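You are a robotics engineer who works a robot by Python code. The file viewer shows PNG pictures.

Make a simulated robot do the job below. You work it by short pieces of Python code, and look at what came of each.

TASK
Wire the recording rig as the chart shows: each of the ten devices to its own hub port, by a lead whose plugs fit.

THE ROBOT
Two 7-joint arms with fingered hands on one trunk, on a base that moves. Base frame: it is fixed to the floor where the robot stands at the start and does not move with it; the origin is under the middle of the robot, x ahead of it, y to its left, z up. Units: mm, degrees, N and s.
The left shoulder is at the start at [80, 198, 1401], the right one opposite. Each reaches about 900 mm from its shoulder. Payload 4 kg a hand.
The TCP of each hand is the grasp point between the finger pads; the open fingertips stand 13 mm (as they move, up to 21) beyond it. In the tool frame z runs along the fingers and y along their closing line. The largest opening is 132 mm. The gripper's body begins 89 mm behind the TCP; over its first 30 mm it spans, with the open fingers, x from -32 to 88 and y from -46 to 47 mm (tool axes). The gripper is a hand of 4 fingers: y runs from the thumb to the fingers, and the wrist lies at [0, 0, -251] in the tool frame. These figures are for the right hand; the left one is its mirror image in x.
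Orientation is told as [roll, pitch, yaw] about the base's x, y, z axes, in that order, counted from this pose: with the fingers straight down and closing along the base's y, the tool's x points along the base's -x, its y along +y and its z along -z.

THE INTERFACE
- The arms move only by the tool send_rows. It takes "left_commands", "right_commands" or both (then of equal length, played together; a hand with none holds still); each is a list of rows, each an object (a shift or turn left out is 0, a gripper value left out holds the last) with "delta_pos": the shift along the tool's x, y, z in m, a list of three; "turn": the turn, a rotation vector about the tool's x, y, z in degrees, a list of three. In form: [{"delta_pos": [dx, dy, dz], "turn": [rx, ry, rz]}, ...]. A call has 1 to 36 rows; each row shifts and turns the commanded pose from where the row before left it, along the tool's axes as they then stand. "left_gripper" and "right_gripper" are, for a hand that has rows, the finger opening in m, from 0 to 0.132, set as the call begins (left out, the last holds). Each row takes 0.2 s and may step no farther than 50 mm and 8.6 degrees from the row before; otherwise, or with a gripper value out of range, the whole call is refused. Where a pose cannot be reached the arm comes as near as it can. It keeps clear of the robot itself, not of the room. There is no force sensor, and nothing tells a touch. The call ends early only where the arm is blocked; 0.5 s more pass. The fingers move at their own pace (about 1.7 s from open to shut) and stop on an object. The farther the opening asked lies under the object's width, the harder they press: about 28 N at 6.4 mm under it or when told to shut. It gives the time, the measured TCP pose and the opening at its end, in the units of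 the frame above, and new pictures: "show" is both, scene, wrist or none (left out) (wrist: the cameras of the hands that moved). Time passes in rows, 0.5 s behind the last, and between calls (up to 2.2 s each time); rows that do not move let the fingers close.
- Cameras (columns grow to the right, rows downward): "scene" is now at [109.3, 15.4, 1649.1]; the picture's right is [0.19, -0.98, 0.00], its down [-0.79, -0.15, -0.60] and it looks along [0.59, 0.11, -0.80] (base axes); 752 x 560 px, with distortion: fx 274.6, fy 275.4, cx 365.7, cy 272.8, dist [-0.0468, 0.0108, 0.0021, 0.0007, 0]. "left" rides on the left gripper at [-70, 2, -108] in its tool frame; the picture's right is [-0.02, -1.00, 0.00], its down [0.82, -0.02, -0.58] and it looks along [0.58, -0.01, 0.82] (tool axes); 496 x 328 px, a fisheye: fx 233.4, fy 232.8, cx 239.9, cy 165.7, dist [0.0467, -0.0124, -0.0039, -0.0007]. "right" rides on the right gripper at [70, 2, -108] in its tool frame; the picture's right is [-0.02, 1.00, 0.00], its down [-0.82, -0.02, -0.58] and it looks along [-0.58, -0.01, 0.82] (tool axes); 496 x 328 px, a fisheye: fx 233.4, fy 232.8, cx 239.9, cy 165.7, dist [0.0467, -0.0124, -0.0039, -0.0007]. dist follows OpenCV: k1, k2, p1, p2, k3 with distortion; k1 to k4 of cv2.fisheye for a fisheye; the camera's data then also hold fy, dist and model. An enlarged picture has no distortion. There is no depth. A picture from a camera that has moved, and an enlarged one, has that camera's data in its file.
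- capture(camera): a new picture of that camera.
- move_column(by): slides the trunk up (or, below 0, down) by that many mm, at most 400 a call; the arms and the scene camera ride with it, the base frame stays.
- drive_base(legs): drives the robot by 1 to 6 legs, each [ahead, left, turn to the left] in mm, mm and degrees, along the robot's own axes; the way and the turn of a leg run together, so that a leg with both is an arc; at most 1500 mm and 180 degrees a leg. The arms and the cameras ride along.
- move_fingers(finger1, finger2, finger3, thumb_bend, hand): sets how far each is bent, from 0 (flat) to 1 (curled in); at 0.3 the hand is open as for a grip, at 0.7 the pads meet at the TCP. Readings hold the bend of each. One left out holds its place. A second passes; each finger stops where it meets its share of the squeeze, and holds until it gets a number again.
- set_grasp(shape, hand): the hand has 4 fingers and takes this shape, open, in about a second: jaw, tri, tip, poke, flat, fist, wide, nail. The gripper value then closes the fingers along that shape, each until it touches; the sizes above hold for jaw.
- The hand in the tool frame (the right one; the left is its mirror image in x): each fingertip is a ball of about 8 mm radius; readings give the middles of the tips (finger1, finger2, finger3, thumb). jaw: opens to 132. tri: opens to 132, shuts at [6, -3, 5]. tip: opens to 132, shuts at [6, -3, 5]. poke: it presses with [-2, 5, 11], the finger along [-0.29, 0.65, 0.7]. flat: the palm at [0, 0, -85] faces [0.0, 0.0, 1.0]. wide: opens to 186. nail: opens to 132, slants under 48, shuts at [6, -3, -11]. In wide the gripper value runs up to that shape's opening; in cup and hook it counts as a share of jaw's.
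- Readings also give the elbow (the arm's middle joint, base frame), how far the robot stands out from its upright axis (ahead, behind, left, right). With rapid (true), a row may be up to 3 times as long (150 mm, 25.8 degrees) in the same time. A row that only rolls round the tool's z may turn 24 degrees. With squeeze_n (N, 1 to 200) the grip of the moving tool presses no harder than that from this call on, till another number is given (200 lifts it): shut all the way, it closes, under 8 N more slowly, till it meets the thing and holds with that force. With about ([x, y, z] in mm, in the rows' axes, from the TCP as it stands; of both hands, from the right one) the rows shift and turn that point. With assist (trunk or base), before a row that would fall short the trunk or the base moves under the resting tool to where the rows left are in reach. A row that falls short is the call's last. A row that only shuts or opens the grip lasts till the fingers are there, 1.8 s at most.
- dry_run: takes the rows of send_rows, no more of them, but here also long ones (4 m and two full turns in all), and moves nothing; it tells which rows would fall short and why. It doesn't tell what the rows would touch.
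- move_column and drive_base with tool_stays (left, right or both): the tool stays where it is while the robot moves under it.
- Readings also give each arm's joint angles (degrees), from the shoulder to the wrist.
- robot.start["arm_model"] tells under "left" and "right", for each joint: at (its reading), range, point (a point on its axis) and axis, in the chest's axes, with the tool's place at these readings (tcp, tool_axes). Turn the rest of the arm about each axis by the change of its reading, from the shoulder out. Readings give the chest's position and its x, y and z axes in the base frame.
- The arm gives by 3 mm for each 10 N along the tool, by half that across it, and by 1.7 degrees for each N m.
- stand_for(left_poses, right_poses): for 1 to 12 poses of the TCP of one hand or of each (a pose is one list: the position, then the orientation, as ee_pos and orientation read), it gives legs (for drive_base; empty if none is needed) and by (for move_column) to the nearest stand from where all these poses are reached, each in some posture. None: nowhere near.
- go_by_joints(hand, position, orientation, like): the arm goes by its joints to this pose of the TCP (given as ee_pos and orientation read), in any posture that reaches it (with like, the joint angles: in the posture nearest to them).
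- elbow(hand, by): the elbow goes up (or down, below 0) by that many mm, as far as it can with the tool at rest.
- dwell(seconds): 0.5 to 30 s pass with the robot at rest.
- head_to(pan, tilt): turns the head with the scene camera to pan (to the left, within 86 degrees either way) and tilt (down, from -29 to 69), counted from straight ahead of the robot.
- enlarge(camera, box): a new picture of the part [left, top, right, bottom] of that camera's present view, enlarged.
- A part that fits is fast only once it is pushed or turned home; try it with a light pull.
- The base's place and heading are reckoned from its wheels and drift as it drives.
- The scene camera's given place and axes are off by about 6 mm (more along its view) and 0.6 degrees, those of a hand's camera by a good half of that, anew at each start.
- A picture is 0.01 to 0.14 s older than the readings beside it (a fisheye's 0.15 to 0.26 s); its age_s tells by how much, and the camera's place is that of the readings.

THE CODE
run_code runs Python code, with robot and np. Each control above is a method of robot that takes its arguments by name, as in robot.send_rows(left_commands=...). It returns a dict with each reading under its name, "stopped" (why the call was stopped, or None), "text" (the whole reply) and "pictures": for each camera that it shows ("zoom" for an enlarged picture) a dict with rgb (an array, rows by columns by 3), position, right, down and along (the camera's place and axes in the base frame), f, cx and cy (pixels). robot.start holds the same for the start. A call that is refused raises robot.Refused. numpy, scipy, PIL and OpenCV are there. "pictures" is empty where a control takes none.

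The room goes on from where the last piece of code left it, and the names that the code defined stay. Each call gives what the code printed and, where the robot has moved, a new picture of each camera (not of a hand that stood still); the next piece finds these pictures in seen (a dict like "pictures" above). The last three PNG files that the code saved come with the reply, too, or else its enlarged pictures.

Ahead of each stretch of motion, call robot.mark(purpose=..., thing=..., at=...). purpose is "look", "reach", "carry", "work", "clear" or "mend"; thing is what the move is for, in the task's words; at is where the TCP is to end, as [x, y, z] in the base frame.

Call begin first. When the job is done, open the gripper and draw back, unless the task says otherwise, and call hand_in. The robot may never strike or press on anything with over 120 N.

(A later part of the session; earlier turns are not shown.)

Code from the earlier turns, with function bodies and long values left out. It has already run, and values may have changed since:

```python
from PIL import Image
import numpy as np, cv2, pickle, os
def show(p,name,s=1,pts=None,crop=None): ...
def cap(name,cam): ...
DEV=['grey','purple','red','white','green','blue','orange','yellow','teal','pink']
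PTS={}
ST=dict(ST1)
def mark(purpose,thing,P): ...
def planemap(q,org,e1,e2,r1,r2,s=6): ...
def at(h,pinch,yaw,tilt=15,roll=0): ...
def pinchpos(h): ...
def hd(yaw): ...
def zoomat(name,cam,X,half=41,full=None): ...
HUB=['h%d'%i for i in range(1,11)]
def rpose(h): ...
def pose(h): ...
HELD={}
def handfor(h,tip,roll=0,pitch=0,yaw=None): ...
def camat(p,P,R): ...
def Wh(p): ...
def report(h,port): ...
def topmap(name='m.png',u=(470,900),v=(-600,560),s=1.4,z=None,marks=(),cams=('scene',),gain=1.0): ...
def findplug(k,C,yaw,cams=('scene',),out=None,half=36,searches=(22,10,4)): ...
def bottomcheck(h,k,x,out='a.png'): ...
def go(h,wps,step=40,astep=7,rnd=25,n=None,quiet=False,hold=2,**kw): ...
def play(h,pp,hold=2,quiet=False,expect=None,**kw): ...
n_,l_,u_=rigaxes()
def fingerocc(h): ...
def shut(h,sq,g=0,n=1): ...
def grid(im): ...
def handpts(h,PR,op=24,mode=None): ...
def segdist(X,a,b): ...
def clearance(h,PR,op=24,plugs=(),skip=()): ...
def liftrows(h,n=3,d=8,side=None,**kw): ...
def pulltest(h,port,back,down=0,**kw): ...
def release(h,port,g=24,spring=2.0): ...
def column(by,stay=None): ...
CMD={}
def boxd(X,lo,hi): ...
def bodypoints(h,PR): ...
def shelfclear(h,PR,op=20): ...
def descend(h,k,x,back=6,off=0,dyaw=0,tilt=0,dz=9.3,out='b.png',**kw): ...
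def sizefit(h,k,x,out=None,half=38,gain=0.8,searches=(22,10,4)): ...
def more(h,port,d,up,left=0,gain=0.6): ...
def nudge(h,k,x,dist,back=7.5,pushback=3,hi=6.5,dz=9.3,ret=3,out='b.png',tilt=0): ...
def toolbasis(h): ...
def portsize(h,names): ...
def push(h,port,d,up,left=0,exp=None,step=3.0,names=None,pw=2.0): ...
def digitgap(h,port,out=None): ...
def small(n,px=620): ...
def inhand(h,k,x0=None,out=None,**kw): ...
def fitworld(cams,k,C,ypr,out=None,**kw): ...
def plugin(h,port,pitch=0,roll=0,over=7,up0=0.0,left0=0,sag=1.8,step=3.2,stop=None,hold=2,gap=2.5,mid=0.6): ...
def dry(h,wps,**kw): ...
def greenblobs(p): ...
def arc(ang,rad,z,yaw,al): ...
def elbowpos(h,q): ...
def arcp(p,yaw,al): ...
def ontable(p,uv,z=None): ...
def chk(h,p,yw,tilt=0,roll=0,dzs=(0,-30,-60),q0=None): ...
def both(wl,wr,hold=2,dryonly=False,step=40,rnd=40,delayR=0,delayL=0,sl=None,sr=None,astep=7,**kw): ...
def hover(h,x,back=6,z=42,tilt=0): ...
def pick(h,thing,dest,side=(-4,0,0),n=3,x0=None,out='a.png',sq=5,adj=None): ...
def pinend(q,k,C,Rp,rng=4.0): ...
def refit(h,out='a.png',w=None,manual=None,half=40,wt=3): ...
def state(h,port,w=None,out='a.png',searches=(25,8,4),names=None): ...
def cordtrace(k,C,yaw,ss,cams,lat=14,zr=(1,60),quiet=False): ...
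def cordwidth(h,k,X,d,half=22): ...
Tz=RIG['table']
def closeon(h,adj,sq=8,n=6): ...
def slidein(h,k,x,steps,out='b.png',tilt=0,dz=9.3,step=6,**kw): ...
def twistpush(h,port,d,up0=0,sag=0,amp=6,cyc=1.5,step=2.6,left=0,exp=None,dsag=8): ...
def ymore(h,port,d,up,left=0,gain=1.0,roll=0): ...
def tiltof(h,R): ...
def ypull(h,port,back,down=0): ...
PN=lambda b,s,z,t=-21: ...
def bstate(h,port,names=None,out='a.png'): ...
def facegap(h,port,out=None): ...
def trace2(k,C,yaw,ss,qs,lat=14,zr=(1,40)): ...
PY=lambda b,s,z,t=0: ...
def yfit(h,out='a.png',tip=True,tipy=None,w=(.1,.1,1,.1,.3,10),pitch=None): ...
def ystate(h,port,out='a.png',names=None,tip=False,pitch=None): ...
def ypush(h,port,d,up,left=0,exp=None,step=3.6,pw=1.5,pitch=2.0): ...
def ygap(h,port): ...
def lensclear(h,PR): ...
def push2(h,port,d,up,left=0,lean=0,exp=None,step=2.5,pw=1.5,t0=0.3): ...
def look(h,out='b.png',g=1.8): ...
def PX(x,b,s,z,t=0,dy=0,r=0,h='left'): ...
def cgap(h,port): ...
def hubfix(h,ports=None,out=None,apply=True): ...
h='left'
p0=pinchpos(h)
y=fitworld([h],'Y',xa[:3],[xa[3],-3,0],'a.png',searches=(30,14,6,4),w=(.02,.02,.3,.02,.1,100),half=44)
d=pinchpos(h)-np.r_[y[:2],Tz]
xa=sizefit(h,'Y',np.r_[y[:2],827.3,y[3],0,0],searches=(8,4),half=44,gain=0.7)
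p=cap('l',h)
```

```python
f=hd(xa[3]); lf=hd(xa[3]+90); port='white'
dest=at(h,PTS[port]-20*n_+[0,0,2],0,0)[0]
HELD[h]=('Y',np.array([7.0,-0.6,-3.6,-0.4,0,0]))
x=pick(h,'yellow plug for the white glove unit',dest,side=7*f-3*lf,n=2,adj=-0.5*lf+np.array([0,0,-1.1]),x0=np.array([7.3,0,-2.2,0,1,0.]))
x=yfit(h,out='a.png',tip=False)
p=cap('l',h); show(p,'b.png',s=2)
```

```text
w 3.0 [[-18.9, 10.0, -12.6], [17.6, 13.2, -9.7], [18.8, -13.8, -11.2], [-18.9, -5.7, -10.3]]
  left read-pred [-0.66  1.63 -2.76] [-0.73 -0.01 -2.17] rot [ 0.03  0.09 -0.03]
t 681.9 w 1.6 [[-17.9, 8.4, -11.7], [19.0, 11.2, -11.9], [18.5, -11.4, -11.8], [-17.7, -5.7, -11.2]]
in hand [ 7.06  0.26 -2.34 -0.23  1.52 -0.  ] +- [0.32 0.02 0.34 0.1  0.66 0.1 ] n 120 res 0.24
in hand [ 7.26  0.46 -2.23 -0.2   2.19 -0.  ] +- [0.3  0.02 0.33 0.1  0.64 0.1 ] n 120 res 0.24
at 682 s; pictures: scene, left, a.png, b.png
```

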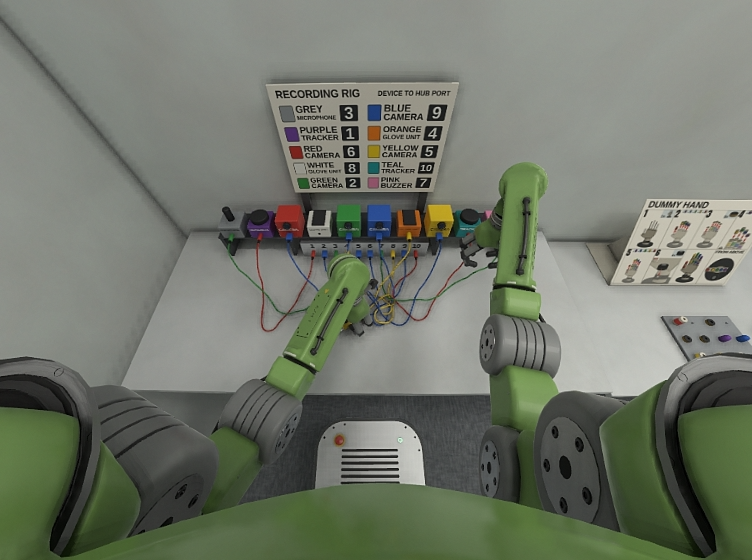

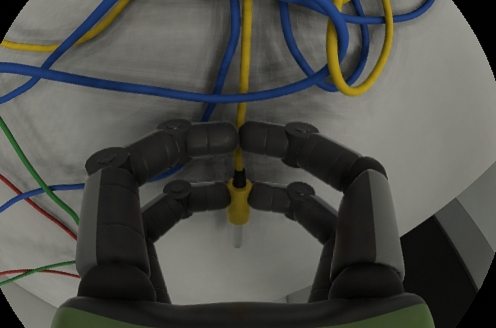

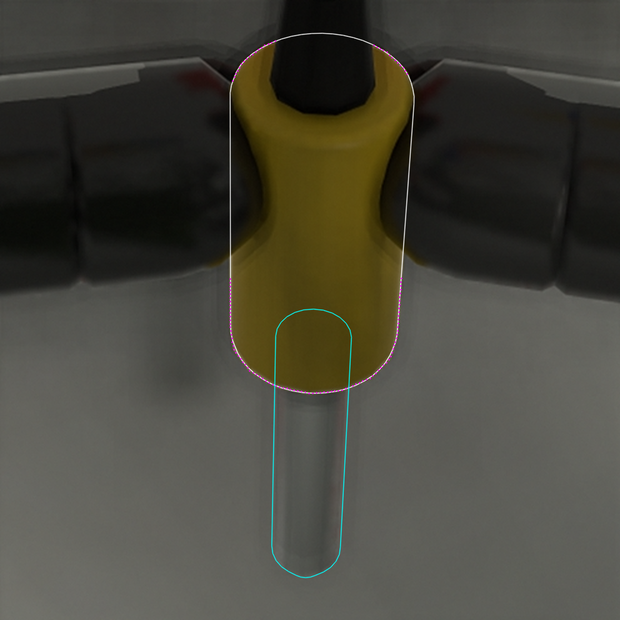

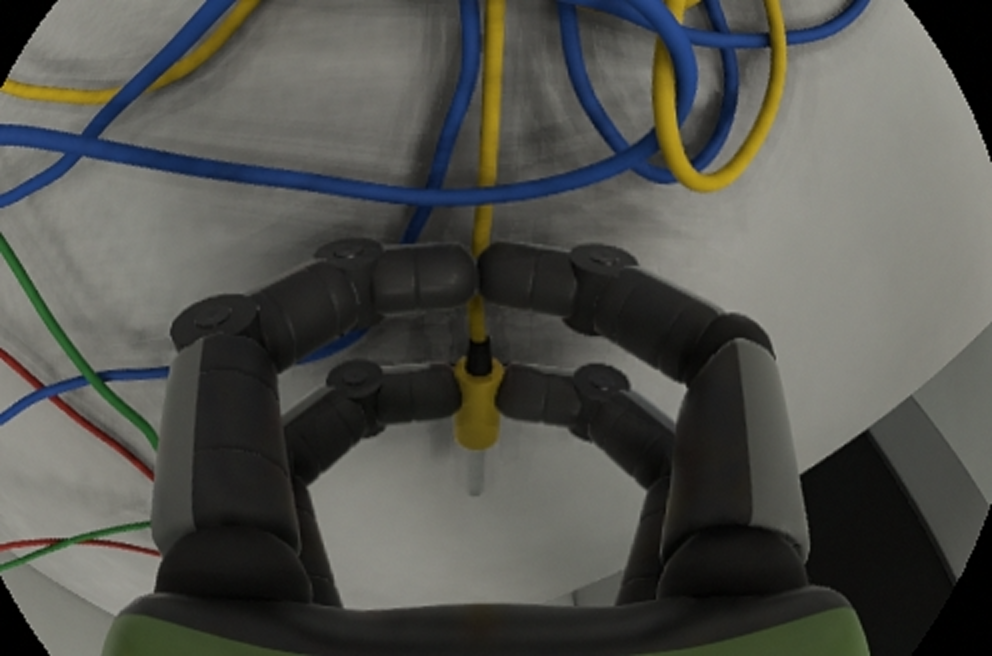

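```python
w=[at(h,[652,195,872],100,0),at(h,[712,232,912],58,0)]
r=go(h,w,step=20,astep=7,rnd=30,hold=1)
x=yfit(h,out='a.png',tip=False); print(ST['left_fingertips'])
topmap('m.png',u=(580,880),v=(-160,240),s=2.9)
```

```text
left read-pred [ 1.13 -1.02  1.  ] [ 0.37 -0.77  0.5 ] rot [ 0.25 -0.29  0.41]
t 685.6 stopped None
left pinch [712.32 231.44 912.6 ] tilt 0.4 q [-9.3, -18.9, 76.7, 45.9, 46.6, -129.9, 24.6] tips [[19.0, 11.2, -11.9], [18.5, -11.4, -11.8]] bend [0.75, 0.74, 0.73, 0.84]
in hand [ 6.92  0.48 -1.93 -0.24  1.61 -0.  ] +- [0.34 0.02 0.37 0.1  0.69 0.1 ] n 120 res 0.35
[[-17.9, 8.4, -11.7], [19.0, 11.2, -11.9], [18.5, -11.4, -11.8], [-17.4, -6.1, -9.8]]
at 686 s; pictures: scene, left, a.png, m.png
```

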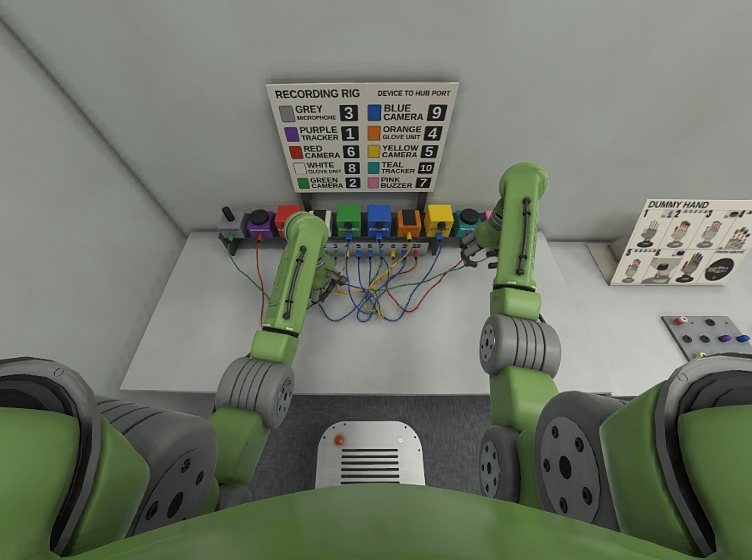

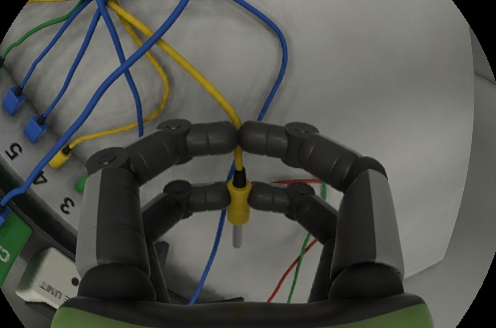

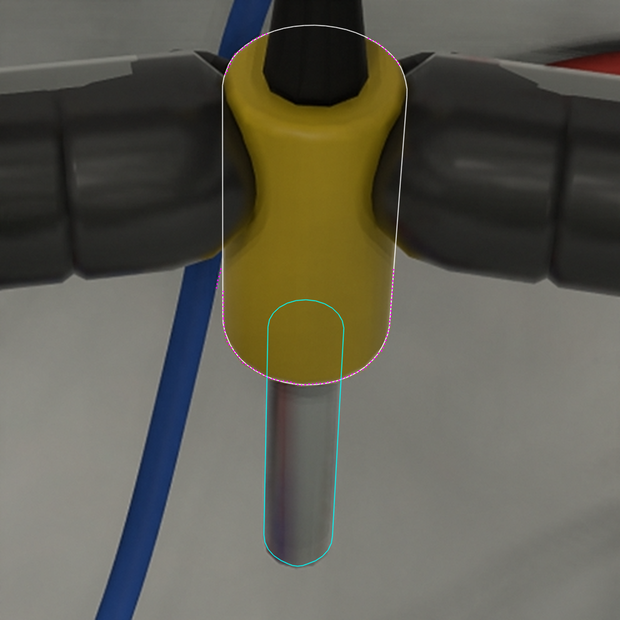

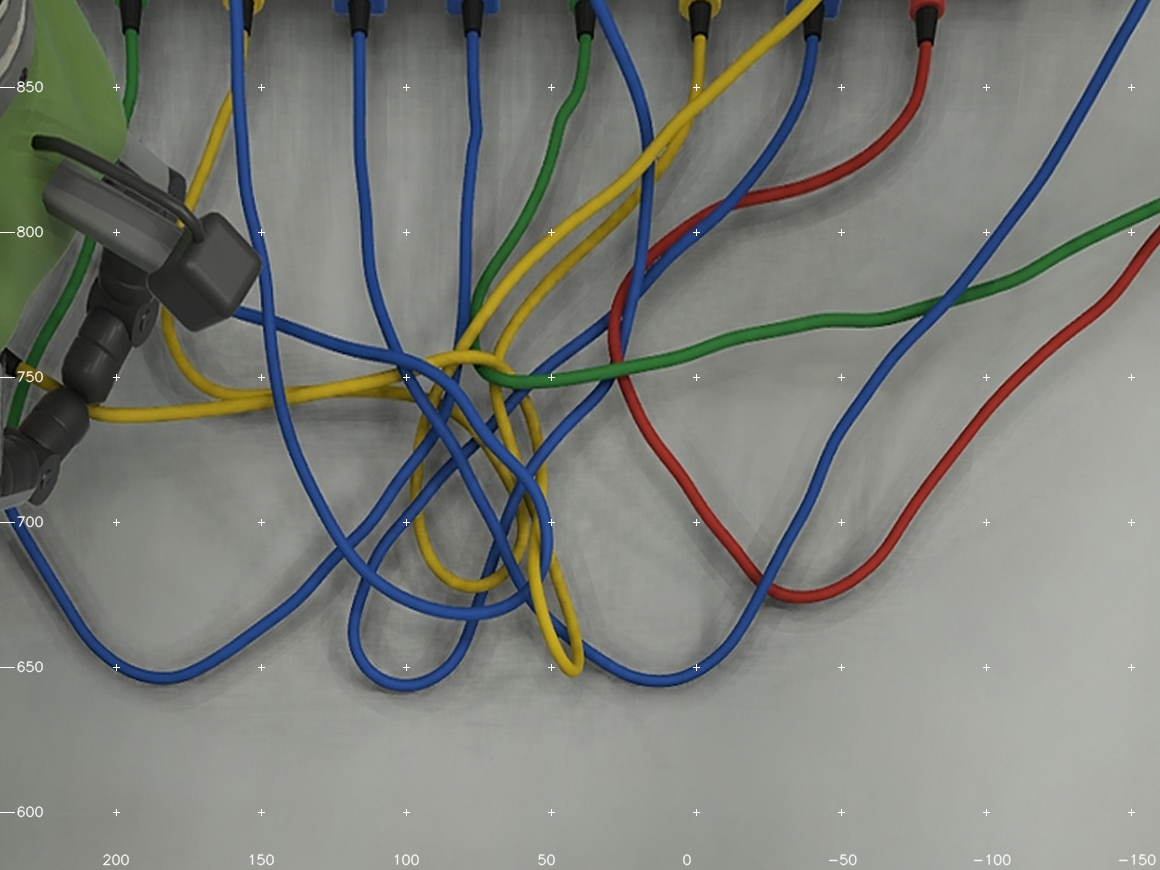

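```python
HELD[h][1][4]=1.9
T1=handfor(h,PTS[port]-22*n_+0.5*u_,0,0.4); print(tiltof(h,T1[1]))
r=go(h,[at(h,[765,232,935],24,-1),T1],step=18,astep=7,rnd=25)
e=ystate(h,port,tip=True)
topmap('m.png',u=(580,900),v=(-360,240),s=2.2)
```

```text
(np.float64(-1.4999686961979433), np.float64(-0.46021413685034396), np.float64(0.010610443000843918))
  left read-pred [ 1.12 -1.02 -1.5 ] [ 0.85  1.42 -1.4 ] rot [-0.11  0.19 -0.22]
t 688.0 stopped None
left pinch [814.85 235.17 939.57] tilt 1.7 q [-5.1, 12.4, 55.2, 36.9, 50.3, -134.4, -35.4] tips [[19.0, 11.2, -11.9], [18.5, -11.4, -11.8]] bend [0.75, 0.74, 0.73, 0.84]
tip edges (px from model end, strength) [(np.float64(-3.8), 13.7), (np.float64(4.0), 9.2)]
in hand [ 7.11  0.5  -2.31 -0.35  2.16 -0.  ] +- [0.12 0.02 0.13 0.1  0.13 0.1 ] n 122 res 0.22
locate ['white'] corr [-0.14 -0.45 -0.22  0.    0.   -0.01] +- [0.77 0.16 0.5 ] max res 0.0
tip-port (in,left,up) [-21.31  -0.63  -1.03] yaw -0.3 pitch 0.5 roll -0.1
pinch [814.71 234.72 939.35] tips [[-17.9, 8.4, -11.7], [19.0, 11.2, -11.9], [18.5, -11.4, -11.8], [-17.4, -6.1, -9.8]]
at 688 s; pictures: scene, left, a.png, m.png
```

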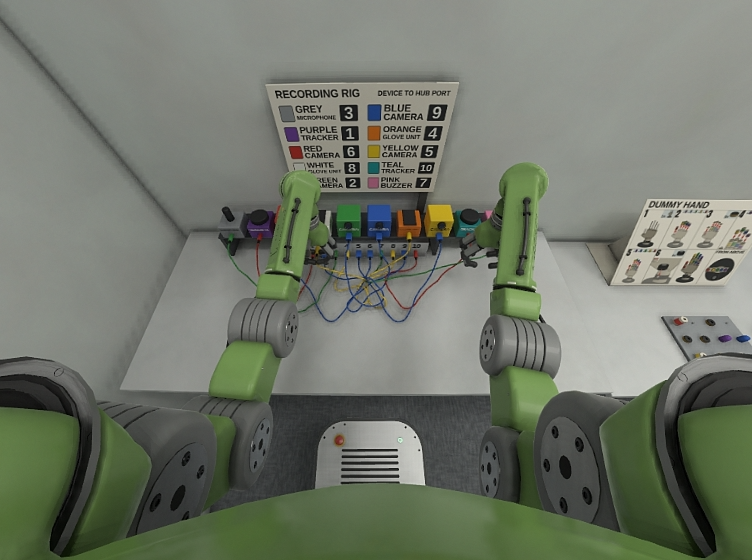

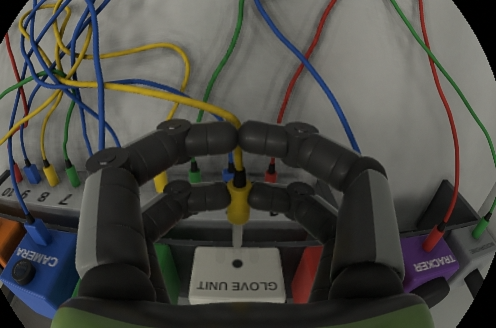

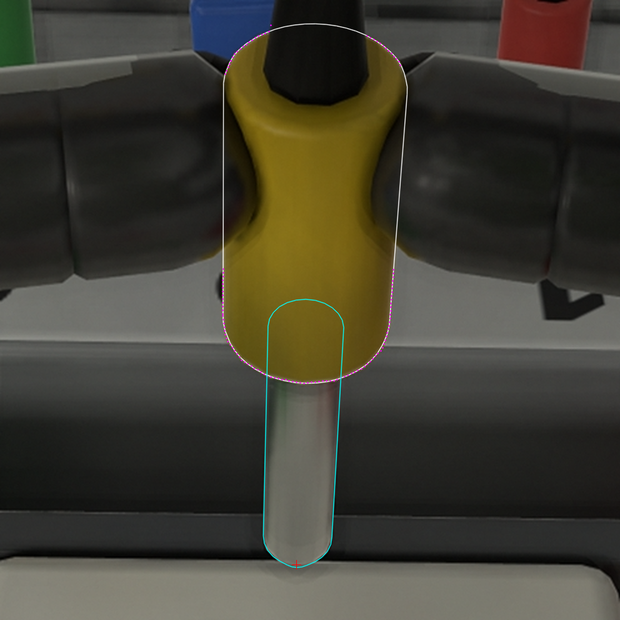

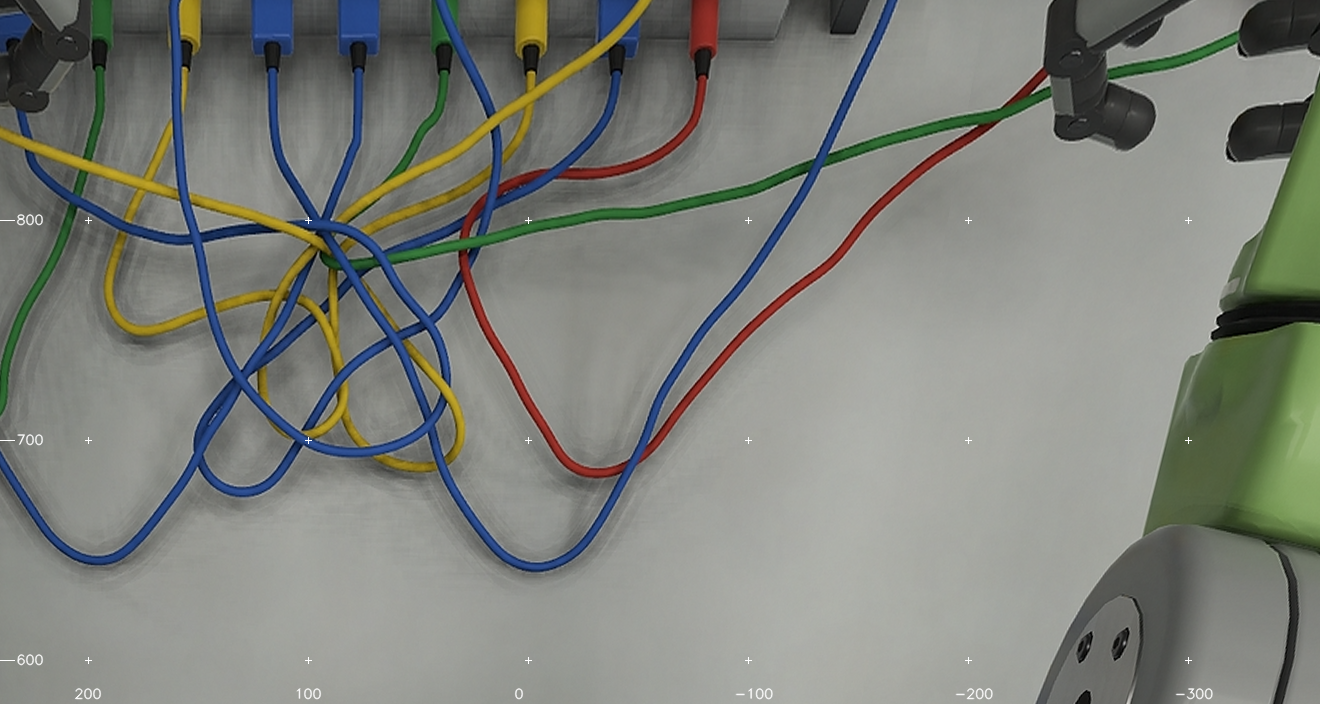

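```python
r=go(h,[handfor(h,PTS[port]-7*n_+0.2*u_,0,0.4)],step=7,astep=2)
e=ystate(h,port,tip=True)
p=zoomat('_z',h,PTS[port],40,Wh(cap('_f'+h,h))); show(p,'b.png',s=1.3)
P,R=pose(h); full=camat(cap('_f'+h,h),P,R); q=camat(zoomat('_p',h,PTS[port]+10*u_,34,full),P,R)
im=planemap(q,PTS[port],-l_,u_,(-30,30),(-8,30),14); g=im.astype(float).mean(2)
prof=np.percentile(g[:,14*10:14*50],8,axis=1); ys=np.arange(len(prof))/14-8; dark=prof<0.6*np.median(prof[200:300]); print([round(ys[i],2) for i in range(1,len(prof)) if dark[i]!=dark[i-1]])
```

```text
left read-pred [-0.4  -0.69 -1.2 ] [-1.21  1.86 -1.13] rot [0.07 0.04 0.15]
t 689.3 stopped None
left pinch [828.69 235.16 940.12] tilt 1.8 q [-5.0, 17.2, 51.6, 34.5, 48.9, -132.7, -36.3] tips [[19.0, 11.2, -11.9], [18.5, -11.4, -11.8]] bend [0.75, 0.74, 0.73, 0.84]
tip edges (px from model end, strength) [(np.float64(-2.2), 35.4)]
in hand [ 7.26  0.48 -2.53 -0.34  2.22 -0.01] +- [0.12 0.02 0.13 0.1  0.13 0.1 ] n 122 res 0.23
locate ['white'] corr [ 0.21 -0.33  0.29  0.   -0.   -0.  ] +- [0.75 0.14 0.53] max res 0.0
tip-port (in,left,up) [-7.    0.07 -0.24] yaw 0.2 pitch 0.4 roll 0.1
pinch [828.9  234.83 940.41] tips [[-17.9, 8.4, -11.7], [19.0, 11.2, -11.9], [18.5, -11.4, -11.8], [-17.4, -6.1, -9.8]]
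[np.float64(-3.71), np.float64(-3.64), np.float64(-3.43), np.float64(3.57), np.float64(16.79), np.float64(23.29)]
at 689 s; pictures: scene, left, a.png, b.png
```

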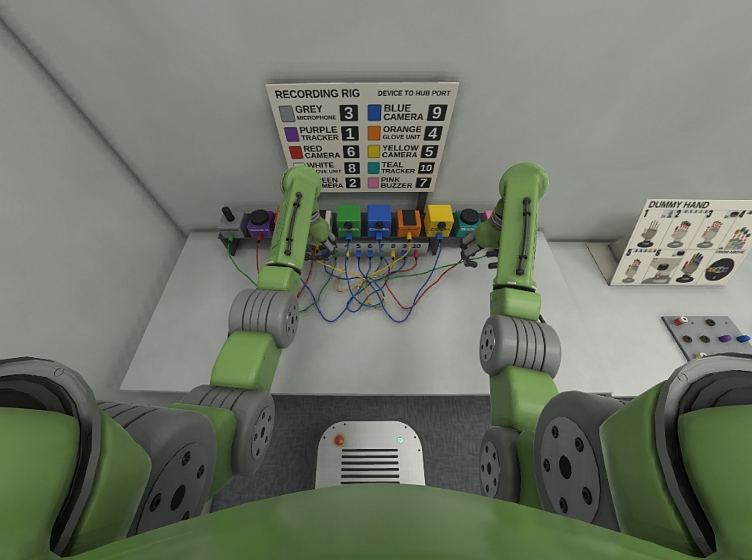

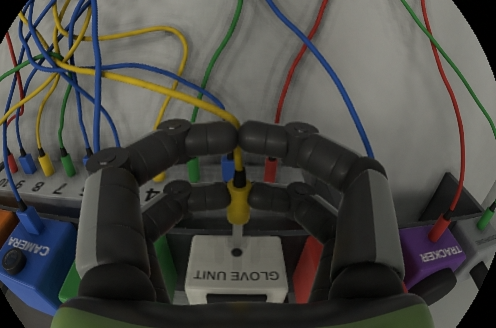

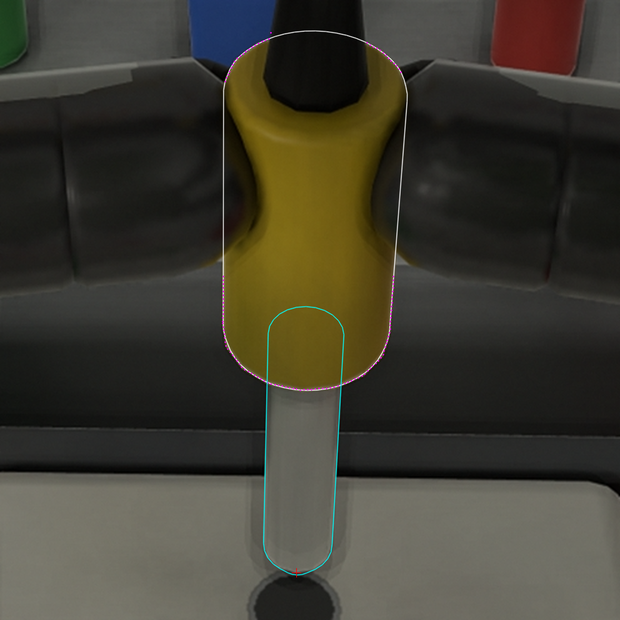

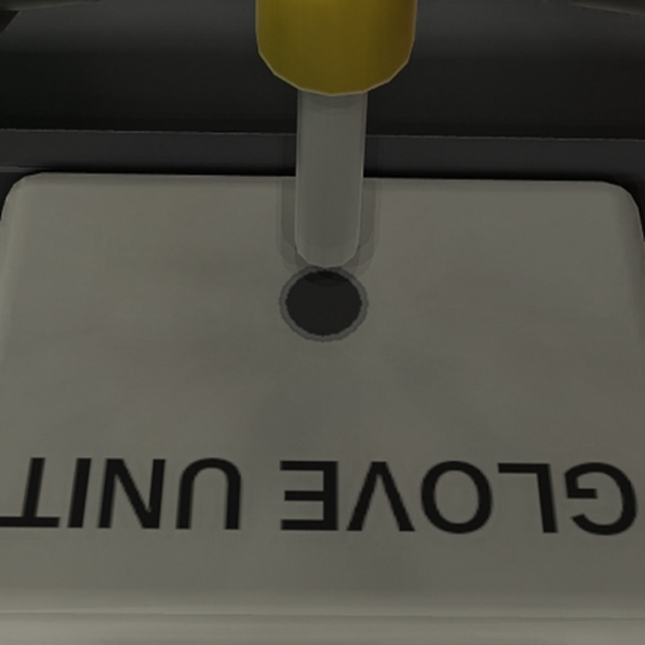

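```python
r=plugin(h,port,pitch=0.4,over=8,sag=2.0,up0=0.2,left0=0.0,stop=14,mid=0.4,step=3.6)
e=ystate(h,port,pitch=2.2); print('cmd-actual',CMD[h][0]-pose(h)[0])
```

```text
left read-pred [-1.    0.48 -0.26] [-0.14  1.04 -0.22] rot [0.11 0.18 0.09]
t 691.2 stopped None
left pinch [849.67 234.99 941.02] tilt 2.0 q [-4.9, 24.1, 45.9, 31.4, 47.0, -129.8, -38.4] tips [[19.0, 11.2, -11.9], [18.5, -11.4, -11.8]] bend [0.75, 0.74, 0.73, 0.84]
chest [0.0026, -0.0001, 1.0]
in hand [ 7.84  0.52 -3.69 -0.14  2.19 -0.01] +- [0.1  0.02 0.09 0.1  0.05 0.1 ] n 118 res 0.39
no ports seen
tip-port (in,left,up) [14.31  0.62 -1.01] yaw 0.3 pitch 0.2 roll 0.1
pinch [849.67 234.99 941.02] tips [[-17.9, 8.4, -11.7], [19.0, 11.2, -11.9], [18.5, -11.4, -11.8], [-17.4, -6.1, -9.8]]
cmd-actual [ 0.25 -0.34  0.11]
at 691 s; pictures: scene, left, a.png
```

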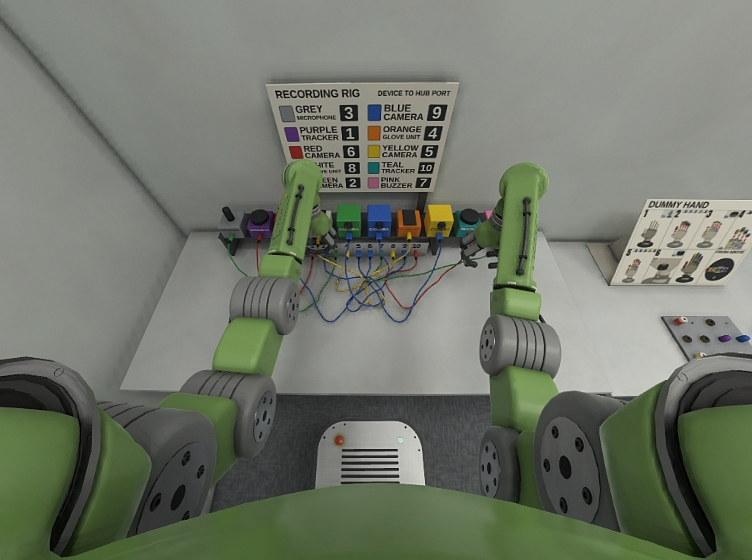

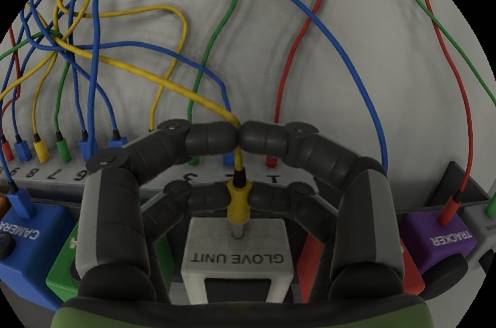

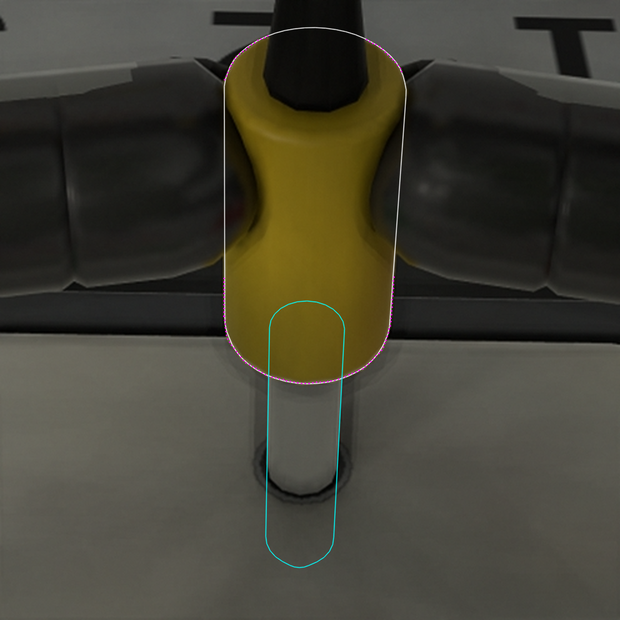

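```python
HELD[h]=('Y',np.array([7.2,0.5,-2.6,-0.2,1.0,0]))
x=yfit(h,out=None,tip=False,w=(.1,.1,3,.1,.1,10)); e=report(h,port)
P,R=pose(h); full=camat(cap('_f'+h,h),P,R); q=camat(zoomat('_p',h,PTS[port]+10*u_,34,full),P,R)
im=planemap(q,PTS[port],-l_,u_,(-30,30),(-8,30),14); g=im.astype(float).mean(2)
prof=np.percentile(g[:,14*10:14*50],8,axis=1); ys=np.arange(len(prof))/14-8; dark=prof<0.6*np.median(prof[200:300]); print([round(ys[i],2) for i in range(1,len(prof)) if dark[i]!=dark[i-1]])
e=ypush(h,port,12.5,-0.3,left=0.1,exp=11.5,pw=0.5,pitch=float(x[4]))
```

```text
in hand [ 6.83  0.49 -2.59 -0.08  0.06 -0.  ] +- [0.23 0.02 0.25 0.09 0.47 0.1 ] n 118 res 0.25
tip-port (in,left,up) [13.32  0.63 -1.47] yaw 0.3 pitch -1.9 roll 0.1
[np.float64(3.79), np.float64(4.36), np.float64(4.71), np.float64(4.86), np.float64(17.14), np.float64(23.5)]
  left read-pred [-2.83 -0.02 -1.16] [-3.91  1.52 -0.68] rot [-0.    0.03 -0.04]
chest [0.0012, -0.0003, 1.0]
in hand [ 5.91  0.49 -1.94 -0.1   0.07  0.  ] +- [0.09 0.02 0.09 0.09 0.05 0.1 ] n 119 res 0.34
no ports seen
tip-port (in,left,up) [20.72  1.24 -1.69] yaw 0.3 pitch -2.0 roll 0.1
pinch [857.98 235.55 940.14] tips [[-17.9, 8.4, -11.7], [19.0, 11.2, -11.9], [18.5, -11.4, -11.8], [-17.4, -6.1, -9.8]]
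cmd-actual [ 4.45 -0.96  0.68]
at 693 s; pictures: scene, left, a.png
```

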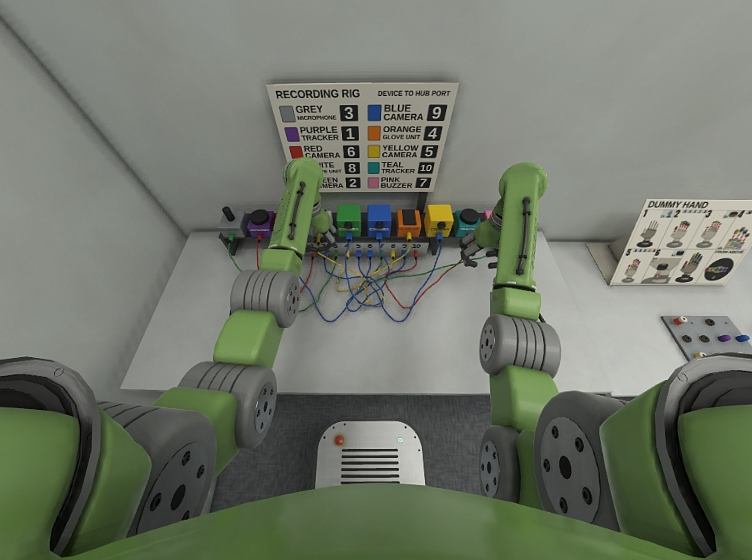

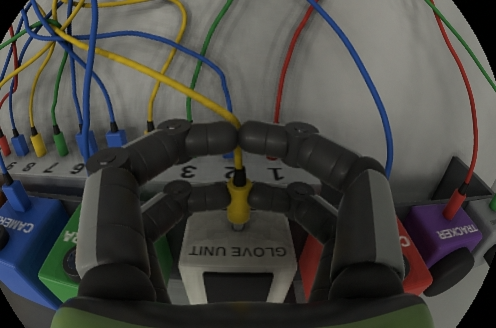

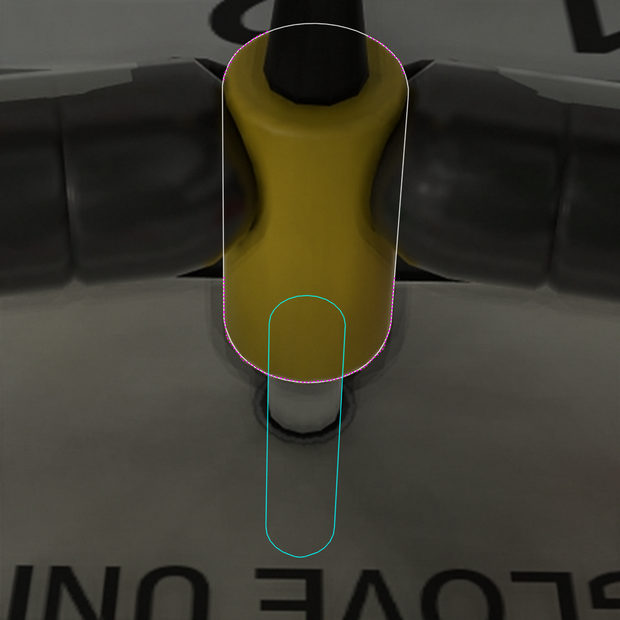

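```python
r=twistpush(h,port,12.5,up0=-0.2,sag=0.8,amp=5.0,cyc=1.5,step=1.7,left=0.0,exp=9)
HELD[h][1][4]=1.0
e=ystate(h,port,pitch=1.2); print('cmd-actual',CMD[h][0]-pose(h)[0]); ygap(h,port)
p=zoomat('_z',h,PTS[port],40,Wh(cap('_f'+h,h))); im=np.clip(p['rgb']*1.5,0,255).astype(np.uint8); Image.fromarray(cv2.resize(im,None,fx=1.3,fy=1.3,interpolation=cv2.INTER_CUBIC)).save('b.png')
```

```text
left read-pred [ 2.12 -1.39  0.52] [ 1.38 -1.24 -1.07] rot [ 0.2   0.03 -0.27]
chest [-0.0002, -0.0006, 1.0]
in hand [ 6.15  0.42 -3.03 -0.03  1.2  -0.  ] +- [0.09 0.01 0.09 0.08 0.05 0.1 ] n 117 res 0.36
no ports seen
tip-port (in,left,up) [30.66  0.35 -2.29] yaw 0.1 pitch -0.9 roll 0.3
pinch [867.7  234.78 939.82] tips [[-17.9, 8.4, -11.7], [19.0, 11.2, -11.9], [18.5, -11.4, -11.8], [-17.4, -6.1, -9.8]]
cmd-actual [ 7.24 -0.47  1.59]
edge 5.45 print 15.35 gap 9.90
at 695 s; pictures: scene, left, a.png, b.png
```

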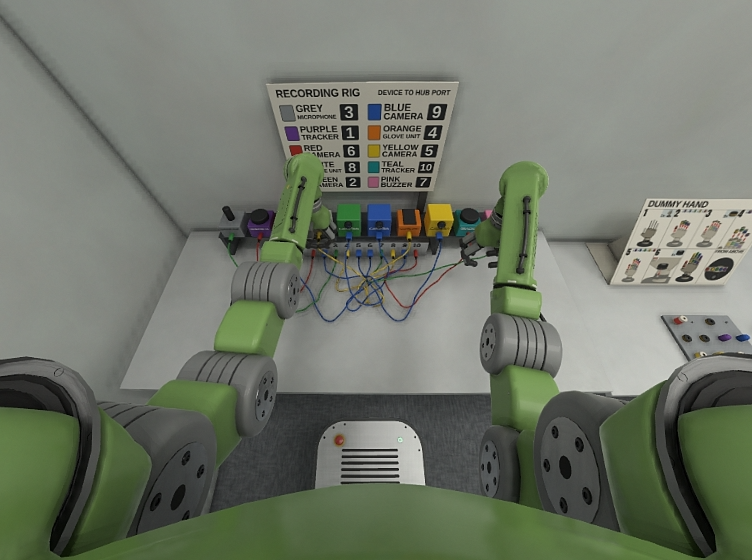

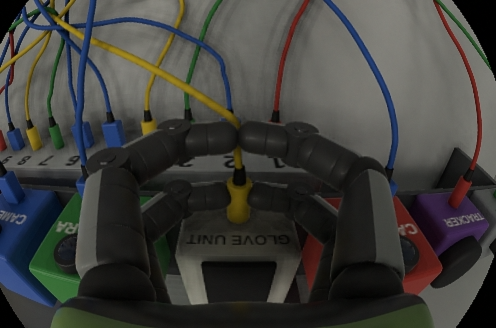

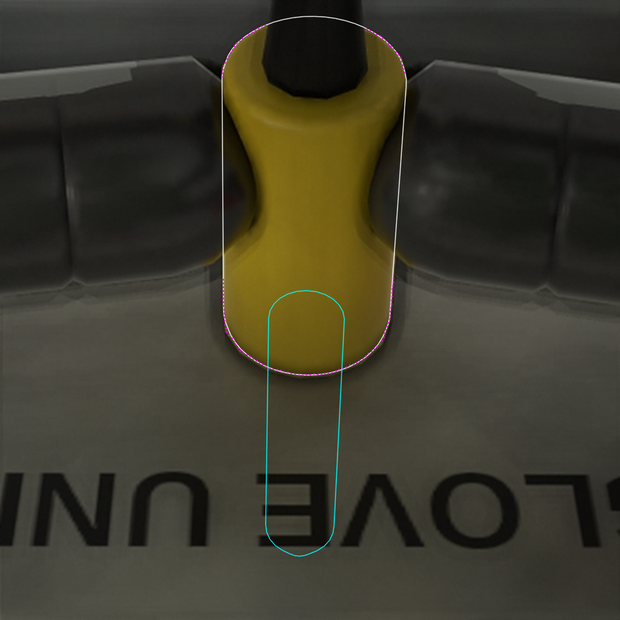

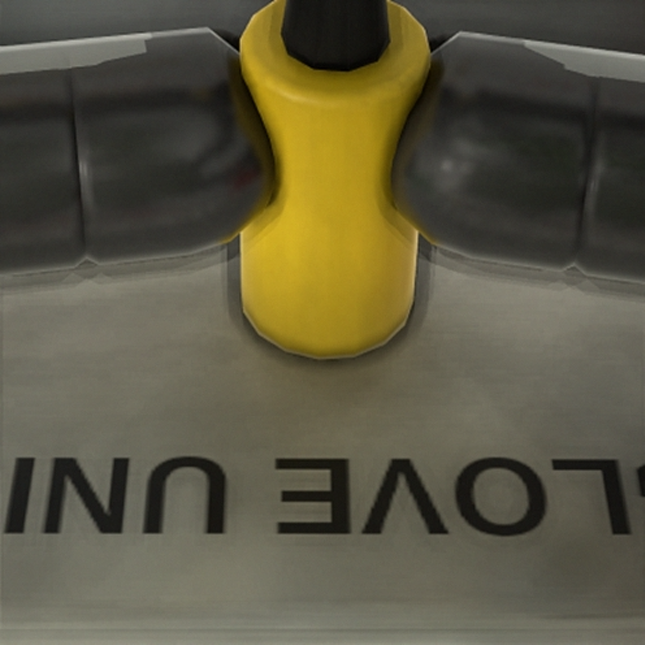

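```python
P,R=pose(h); mark('work','plug in white glove unit: light pull',P-2*n_); d=-10.3*n_-1.3*u_+0.2*l_
r=play(h,[(P,R),(P+d/2,R),(P+d,R)],hold=2,expect=(P-1.0*n_,R),quiet=True); CMD[h]=(CMD[h][0]+d,CMD[h][1])
e=ystate(h,port,pitch=1.2); print('cmd-actual',CMD[h][0]-pose(h)[0]); ygap(h,port)
topmap('m.png',u=(580,900),v=(-360,240),s=2.2)
```

```text
left read-pred [ 2.05 -0.08 -0.37] [1.48 1.69 0.96] rot [-0.13 -0.14  0.14]
in hand [ 7.1   0.63 -3.18  0.01  1.2  -0.  ] +- [0.09 0.02 0.09 0.09 0.05 0.1 ] n 119 res 0.29
no ports seen
tip-port (in,left,up) [31.35  1.14 -2.17] yaw 0.3 pitch -0.7 roll 0.2
pinch [867.44 235.21 939.99] tips [[-17.9, 8.4, -11.7], [19.0, 11.2, -11.9], [18.5, -11.4, -11.8], [-17.4, -6.1, -9.8]]
cmd-actual [-2.83 -0.51  0.16]
edge 6.00 print 15.85 gap 9.85
at 696 s; pictures: scene, a.png, m.png
```

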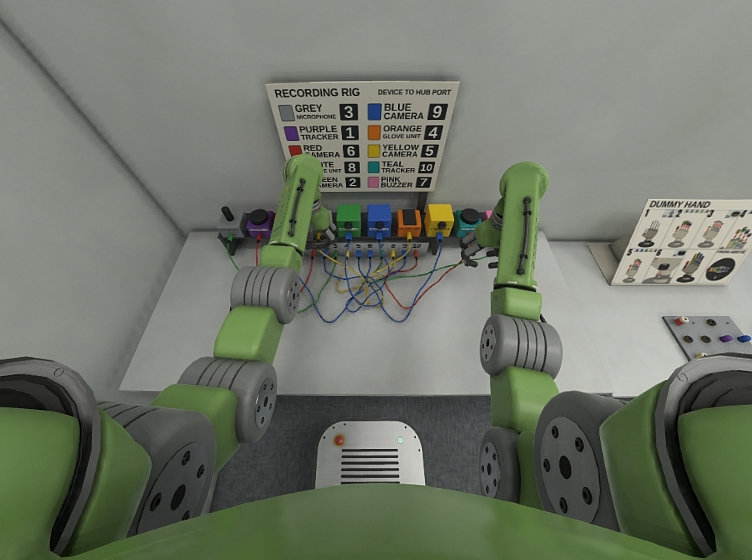

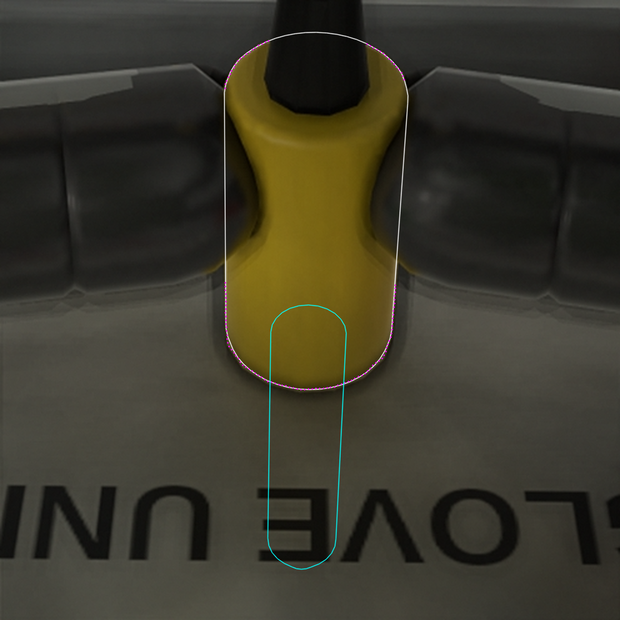

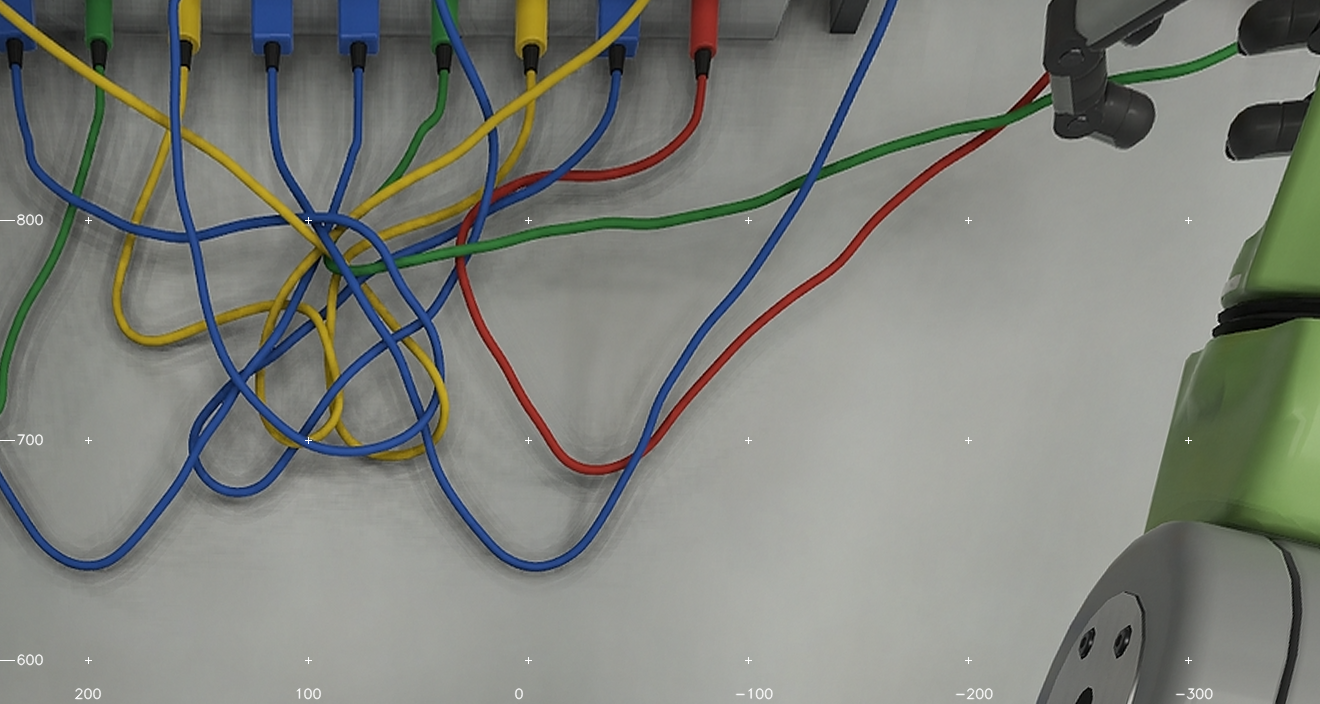

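```python
def tile(cams,names,out,half=26,sz=250):
    T_=[]
    for c,n in zip(cams,names):
        X=PTS[n]-10*n_+3*u_
        if c=='scene': p=zoomat('_v',c,X,9)
        else:
            full=Wh(cap('_f'+c,c)); D=np.linalg.norm(X-full['position']); p=zoomat('_v',c,X,max(12,233*half/D),full)
        if p is None: T_.append(np.zeros((sz,sz,3),np.uint8)); continue
        im=p['rgb']; H_,W_=im.shape[:2]; m=min(H_,W_); im=im[(H_-m)//2:(H_+m)//2,(W_-m)//2:(W_+m)//2]; im=cv2.resize(im,(sz,sz),interpolation=cv2.INTER_AREA)
        if c!='scene': im=im[::-1,::-1]
        im=np.ascontiguousarray(np.clip(im*(1.45 if c=='left' else 1.1),0,255).astype(np.uint8)); cv2.putText(im,n+' '+c[0],(4,16),0,0.55,(255,0,255),1,cv2.LINE_AA); T_.append(im)
    while len(T_)%5: T_.append(np.zeros((sz,sz,3),np.uint8))
    Image.fromarray(np.vstack([np.hstack(T_[i:i+5]) for i in range(0,len(T_),5)])).save(out)
tile(['left']*10,HUB,'a.png')
tile(['left']*6+['right']*4,DEV,'b.png')
print(HUB,DEV)
for pt in HUB:
    try: print(pt,end=' '); digitgap('left',pt)
    except Exception as ex: print('n/a')
```

```text
['h1', 'h2', 'h3', 'h4', 'h5', 'h6', 'h7', 'h8', 'h9', 'h10'] ['grey', 'purple', 'red', 'white', 'green', 'blue', 'orange', 'yellow', 'teal', 'pink']
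h1 edge 18.60 print 23.60 gap 5.00
h2 edge 2.00 print 17.55 gap 15.55
h3 edge 9.40 print 14.40 gap 5.00
h4 edge 2.00 print 20.05 gap 18.05
h5 edge 2.00 print 7.00 gap 5.00
h6 edge 13.50 print 18.50 gap 5.00
h7 edge 4.20 print 17.65 gap 13.45
h8 edge 5.50 print 17.70 gap 12.20
h9 edge 3.90 print 17.95 gap 14.05
h10 n/a
at 696 s; pictures: a.png, b.png
```

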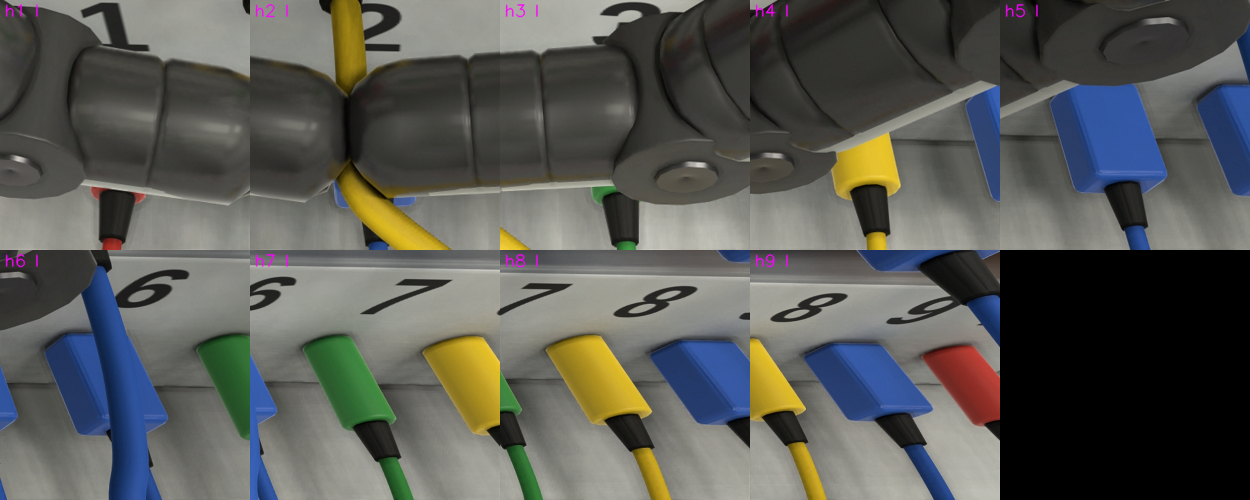

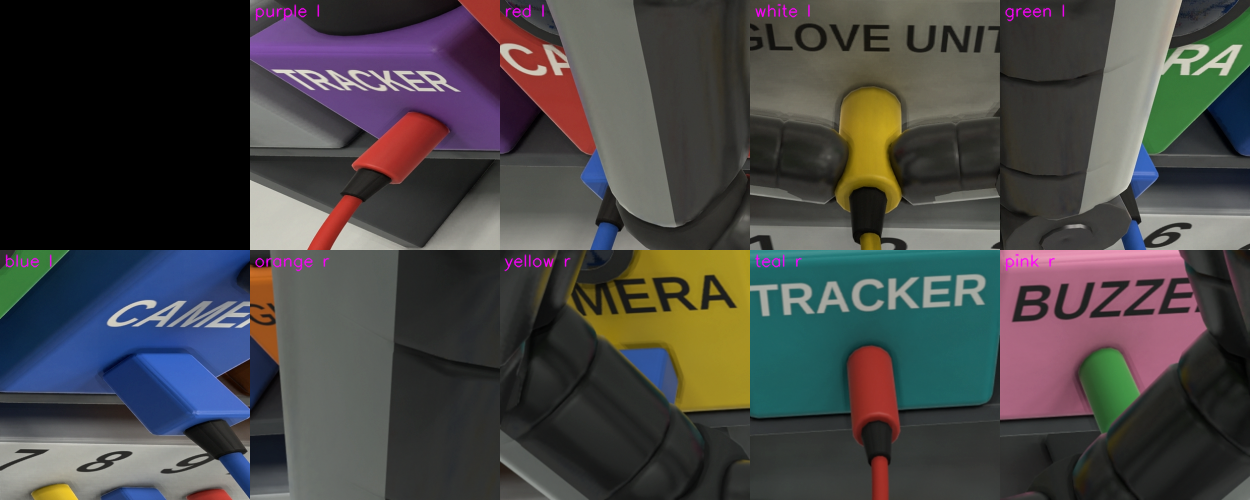

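```python
print(pinchpos('left'), pinchpos('right'))
```

```text
[867.44 235.21 939.99] [ 759.52 -214.99  996.16]
at 696 s; pictures: none, as the robot has not moved
```

```python
p0=release('left','white',g=24,spring=1.5)
print(p0)
cap('l','left'); zoomat('z','left',PTS['white']-10*n_,70)
```

```text
t 696.8 w 25.1 [[-18.5, 21.1, -11.3], [18.2, 20.3, -10.9], [17.4, -19.9, -11.1], [-18.1, -20.0, -10.9]]
[865.94 235.23 939.99]
at 697 s; pictures: scene, left, 3384_zoom.png
```

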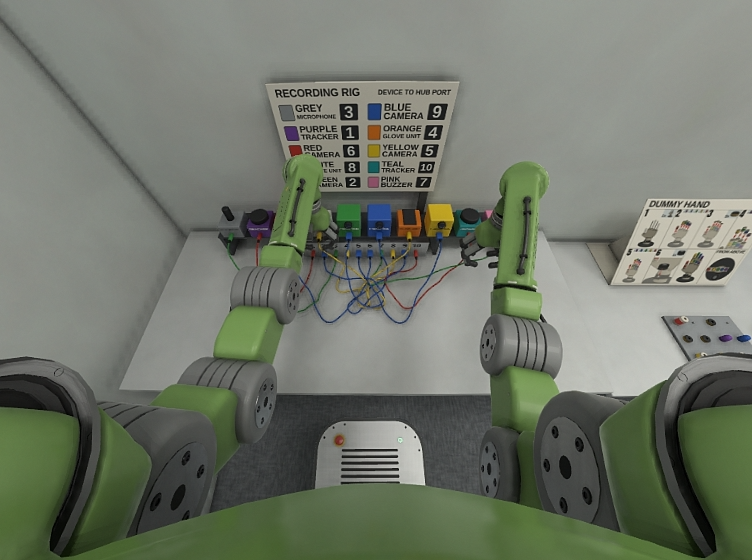

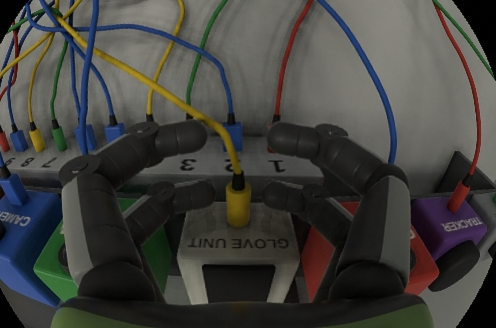

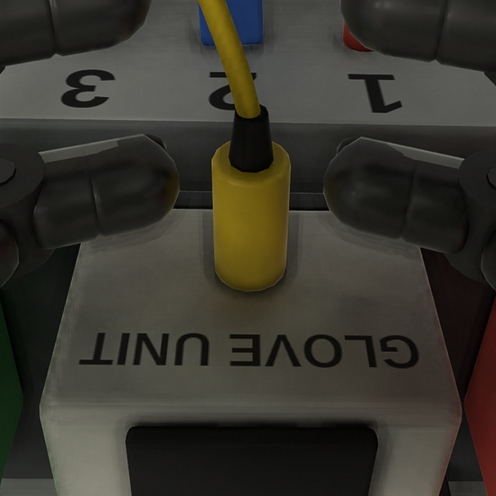

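```python
wl=[at('left',np.array([863,235,970.]),0),at('left',np.array([815,262,1005.]),0),at('left',np.array([730,310,1030.]),0)]
wr=[at('right',np.array([700,-270,1030.]),-5)]
pl,pr=both(wl,wr,sl=22,sr=11,rnd=18,dryonly=True)
for p in pl: print(np.round(p[0],1))
```

```text
rows 12 10
every row is in reach
left fingertips at the last pose, as now bent (base frame): [[626.0, 415.0, 1021.0], [660.0, 423.0, 1030.0], [652.0, 462.0, 1030.0], [618.0, 456.0, 1020.0]]
right fingertips at the last pose, as now bent (base frame): [[702.0, -113.0, 1019.0], [737.0, -110.0, 1029.0], [741.0, -
[847.6 235.4 929.3]
[847.8 235.3 934.6]
[848.2 235.2 944.4]
[845.4 236.8 954.4]
[833.9 243.2 965.1]
[818.8 251.7 976.1]
[803.3 260.4 986.4]
[786.7 269.8 993.5]
[769.4 279.6 998.6]
[ 752.   289.4 1003.7]
[ 734.6  299.2 1008.8]
[ 721.6  306.6 1012.6]
[ 715.5  310.  1014.4]
at 697 s; pictures: scene
```

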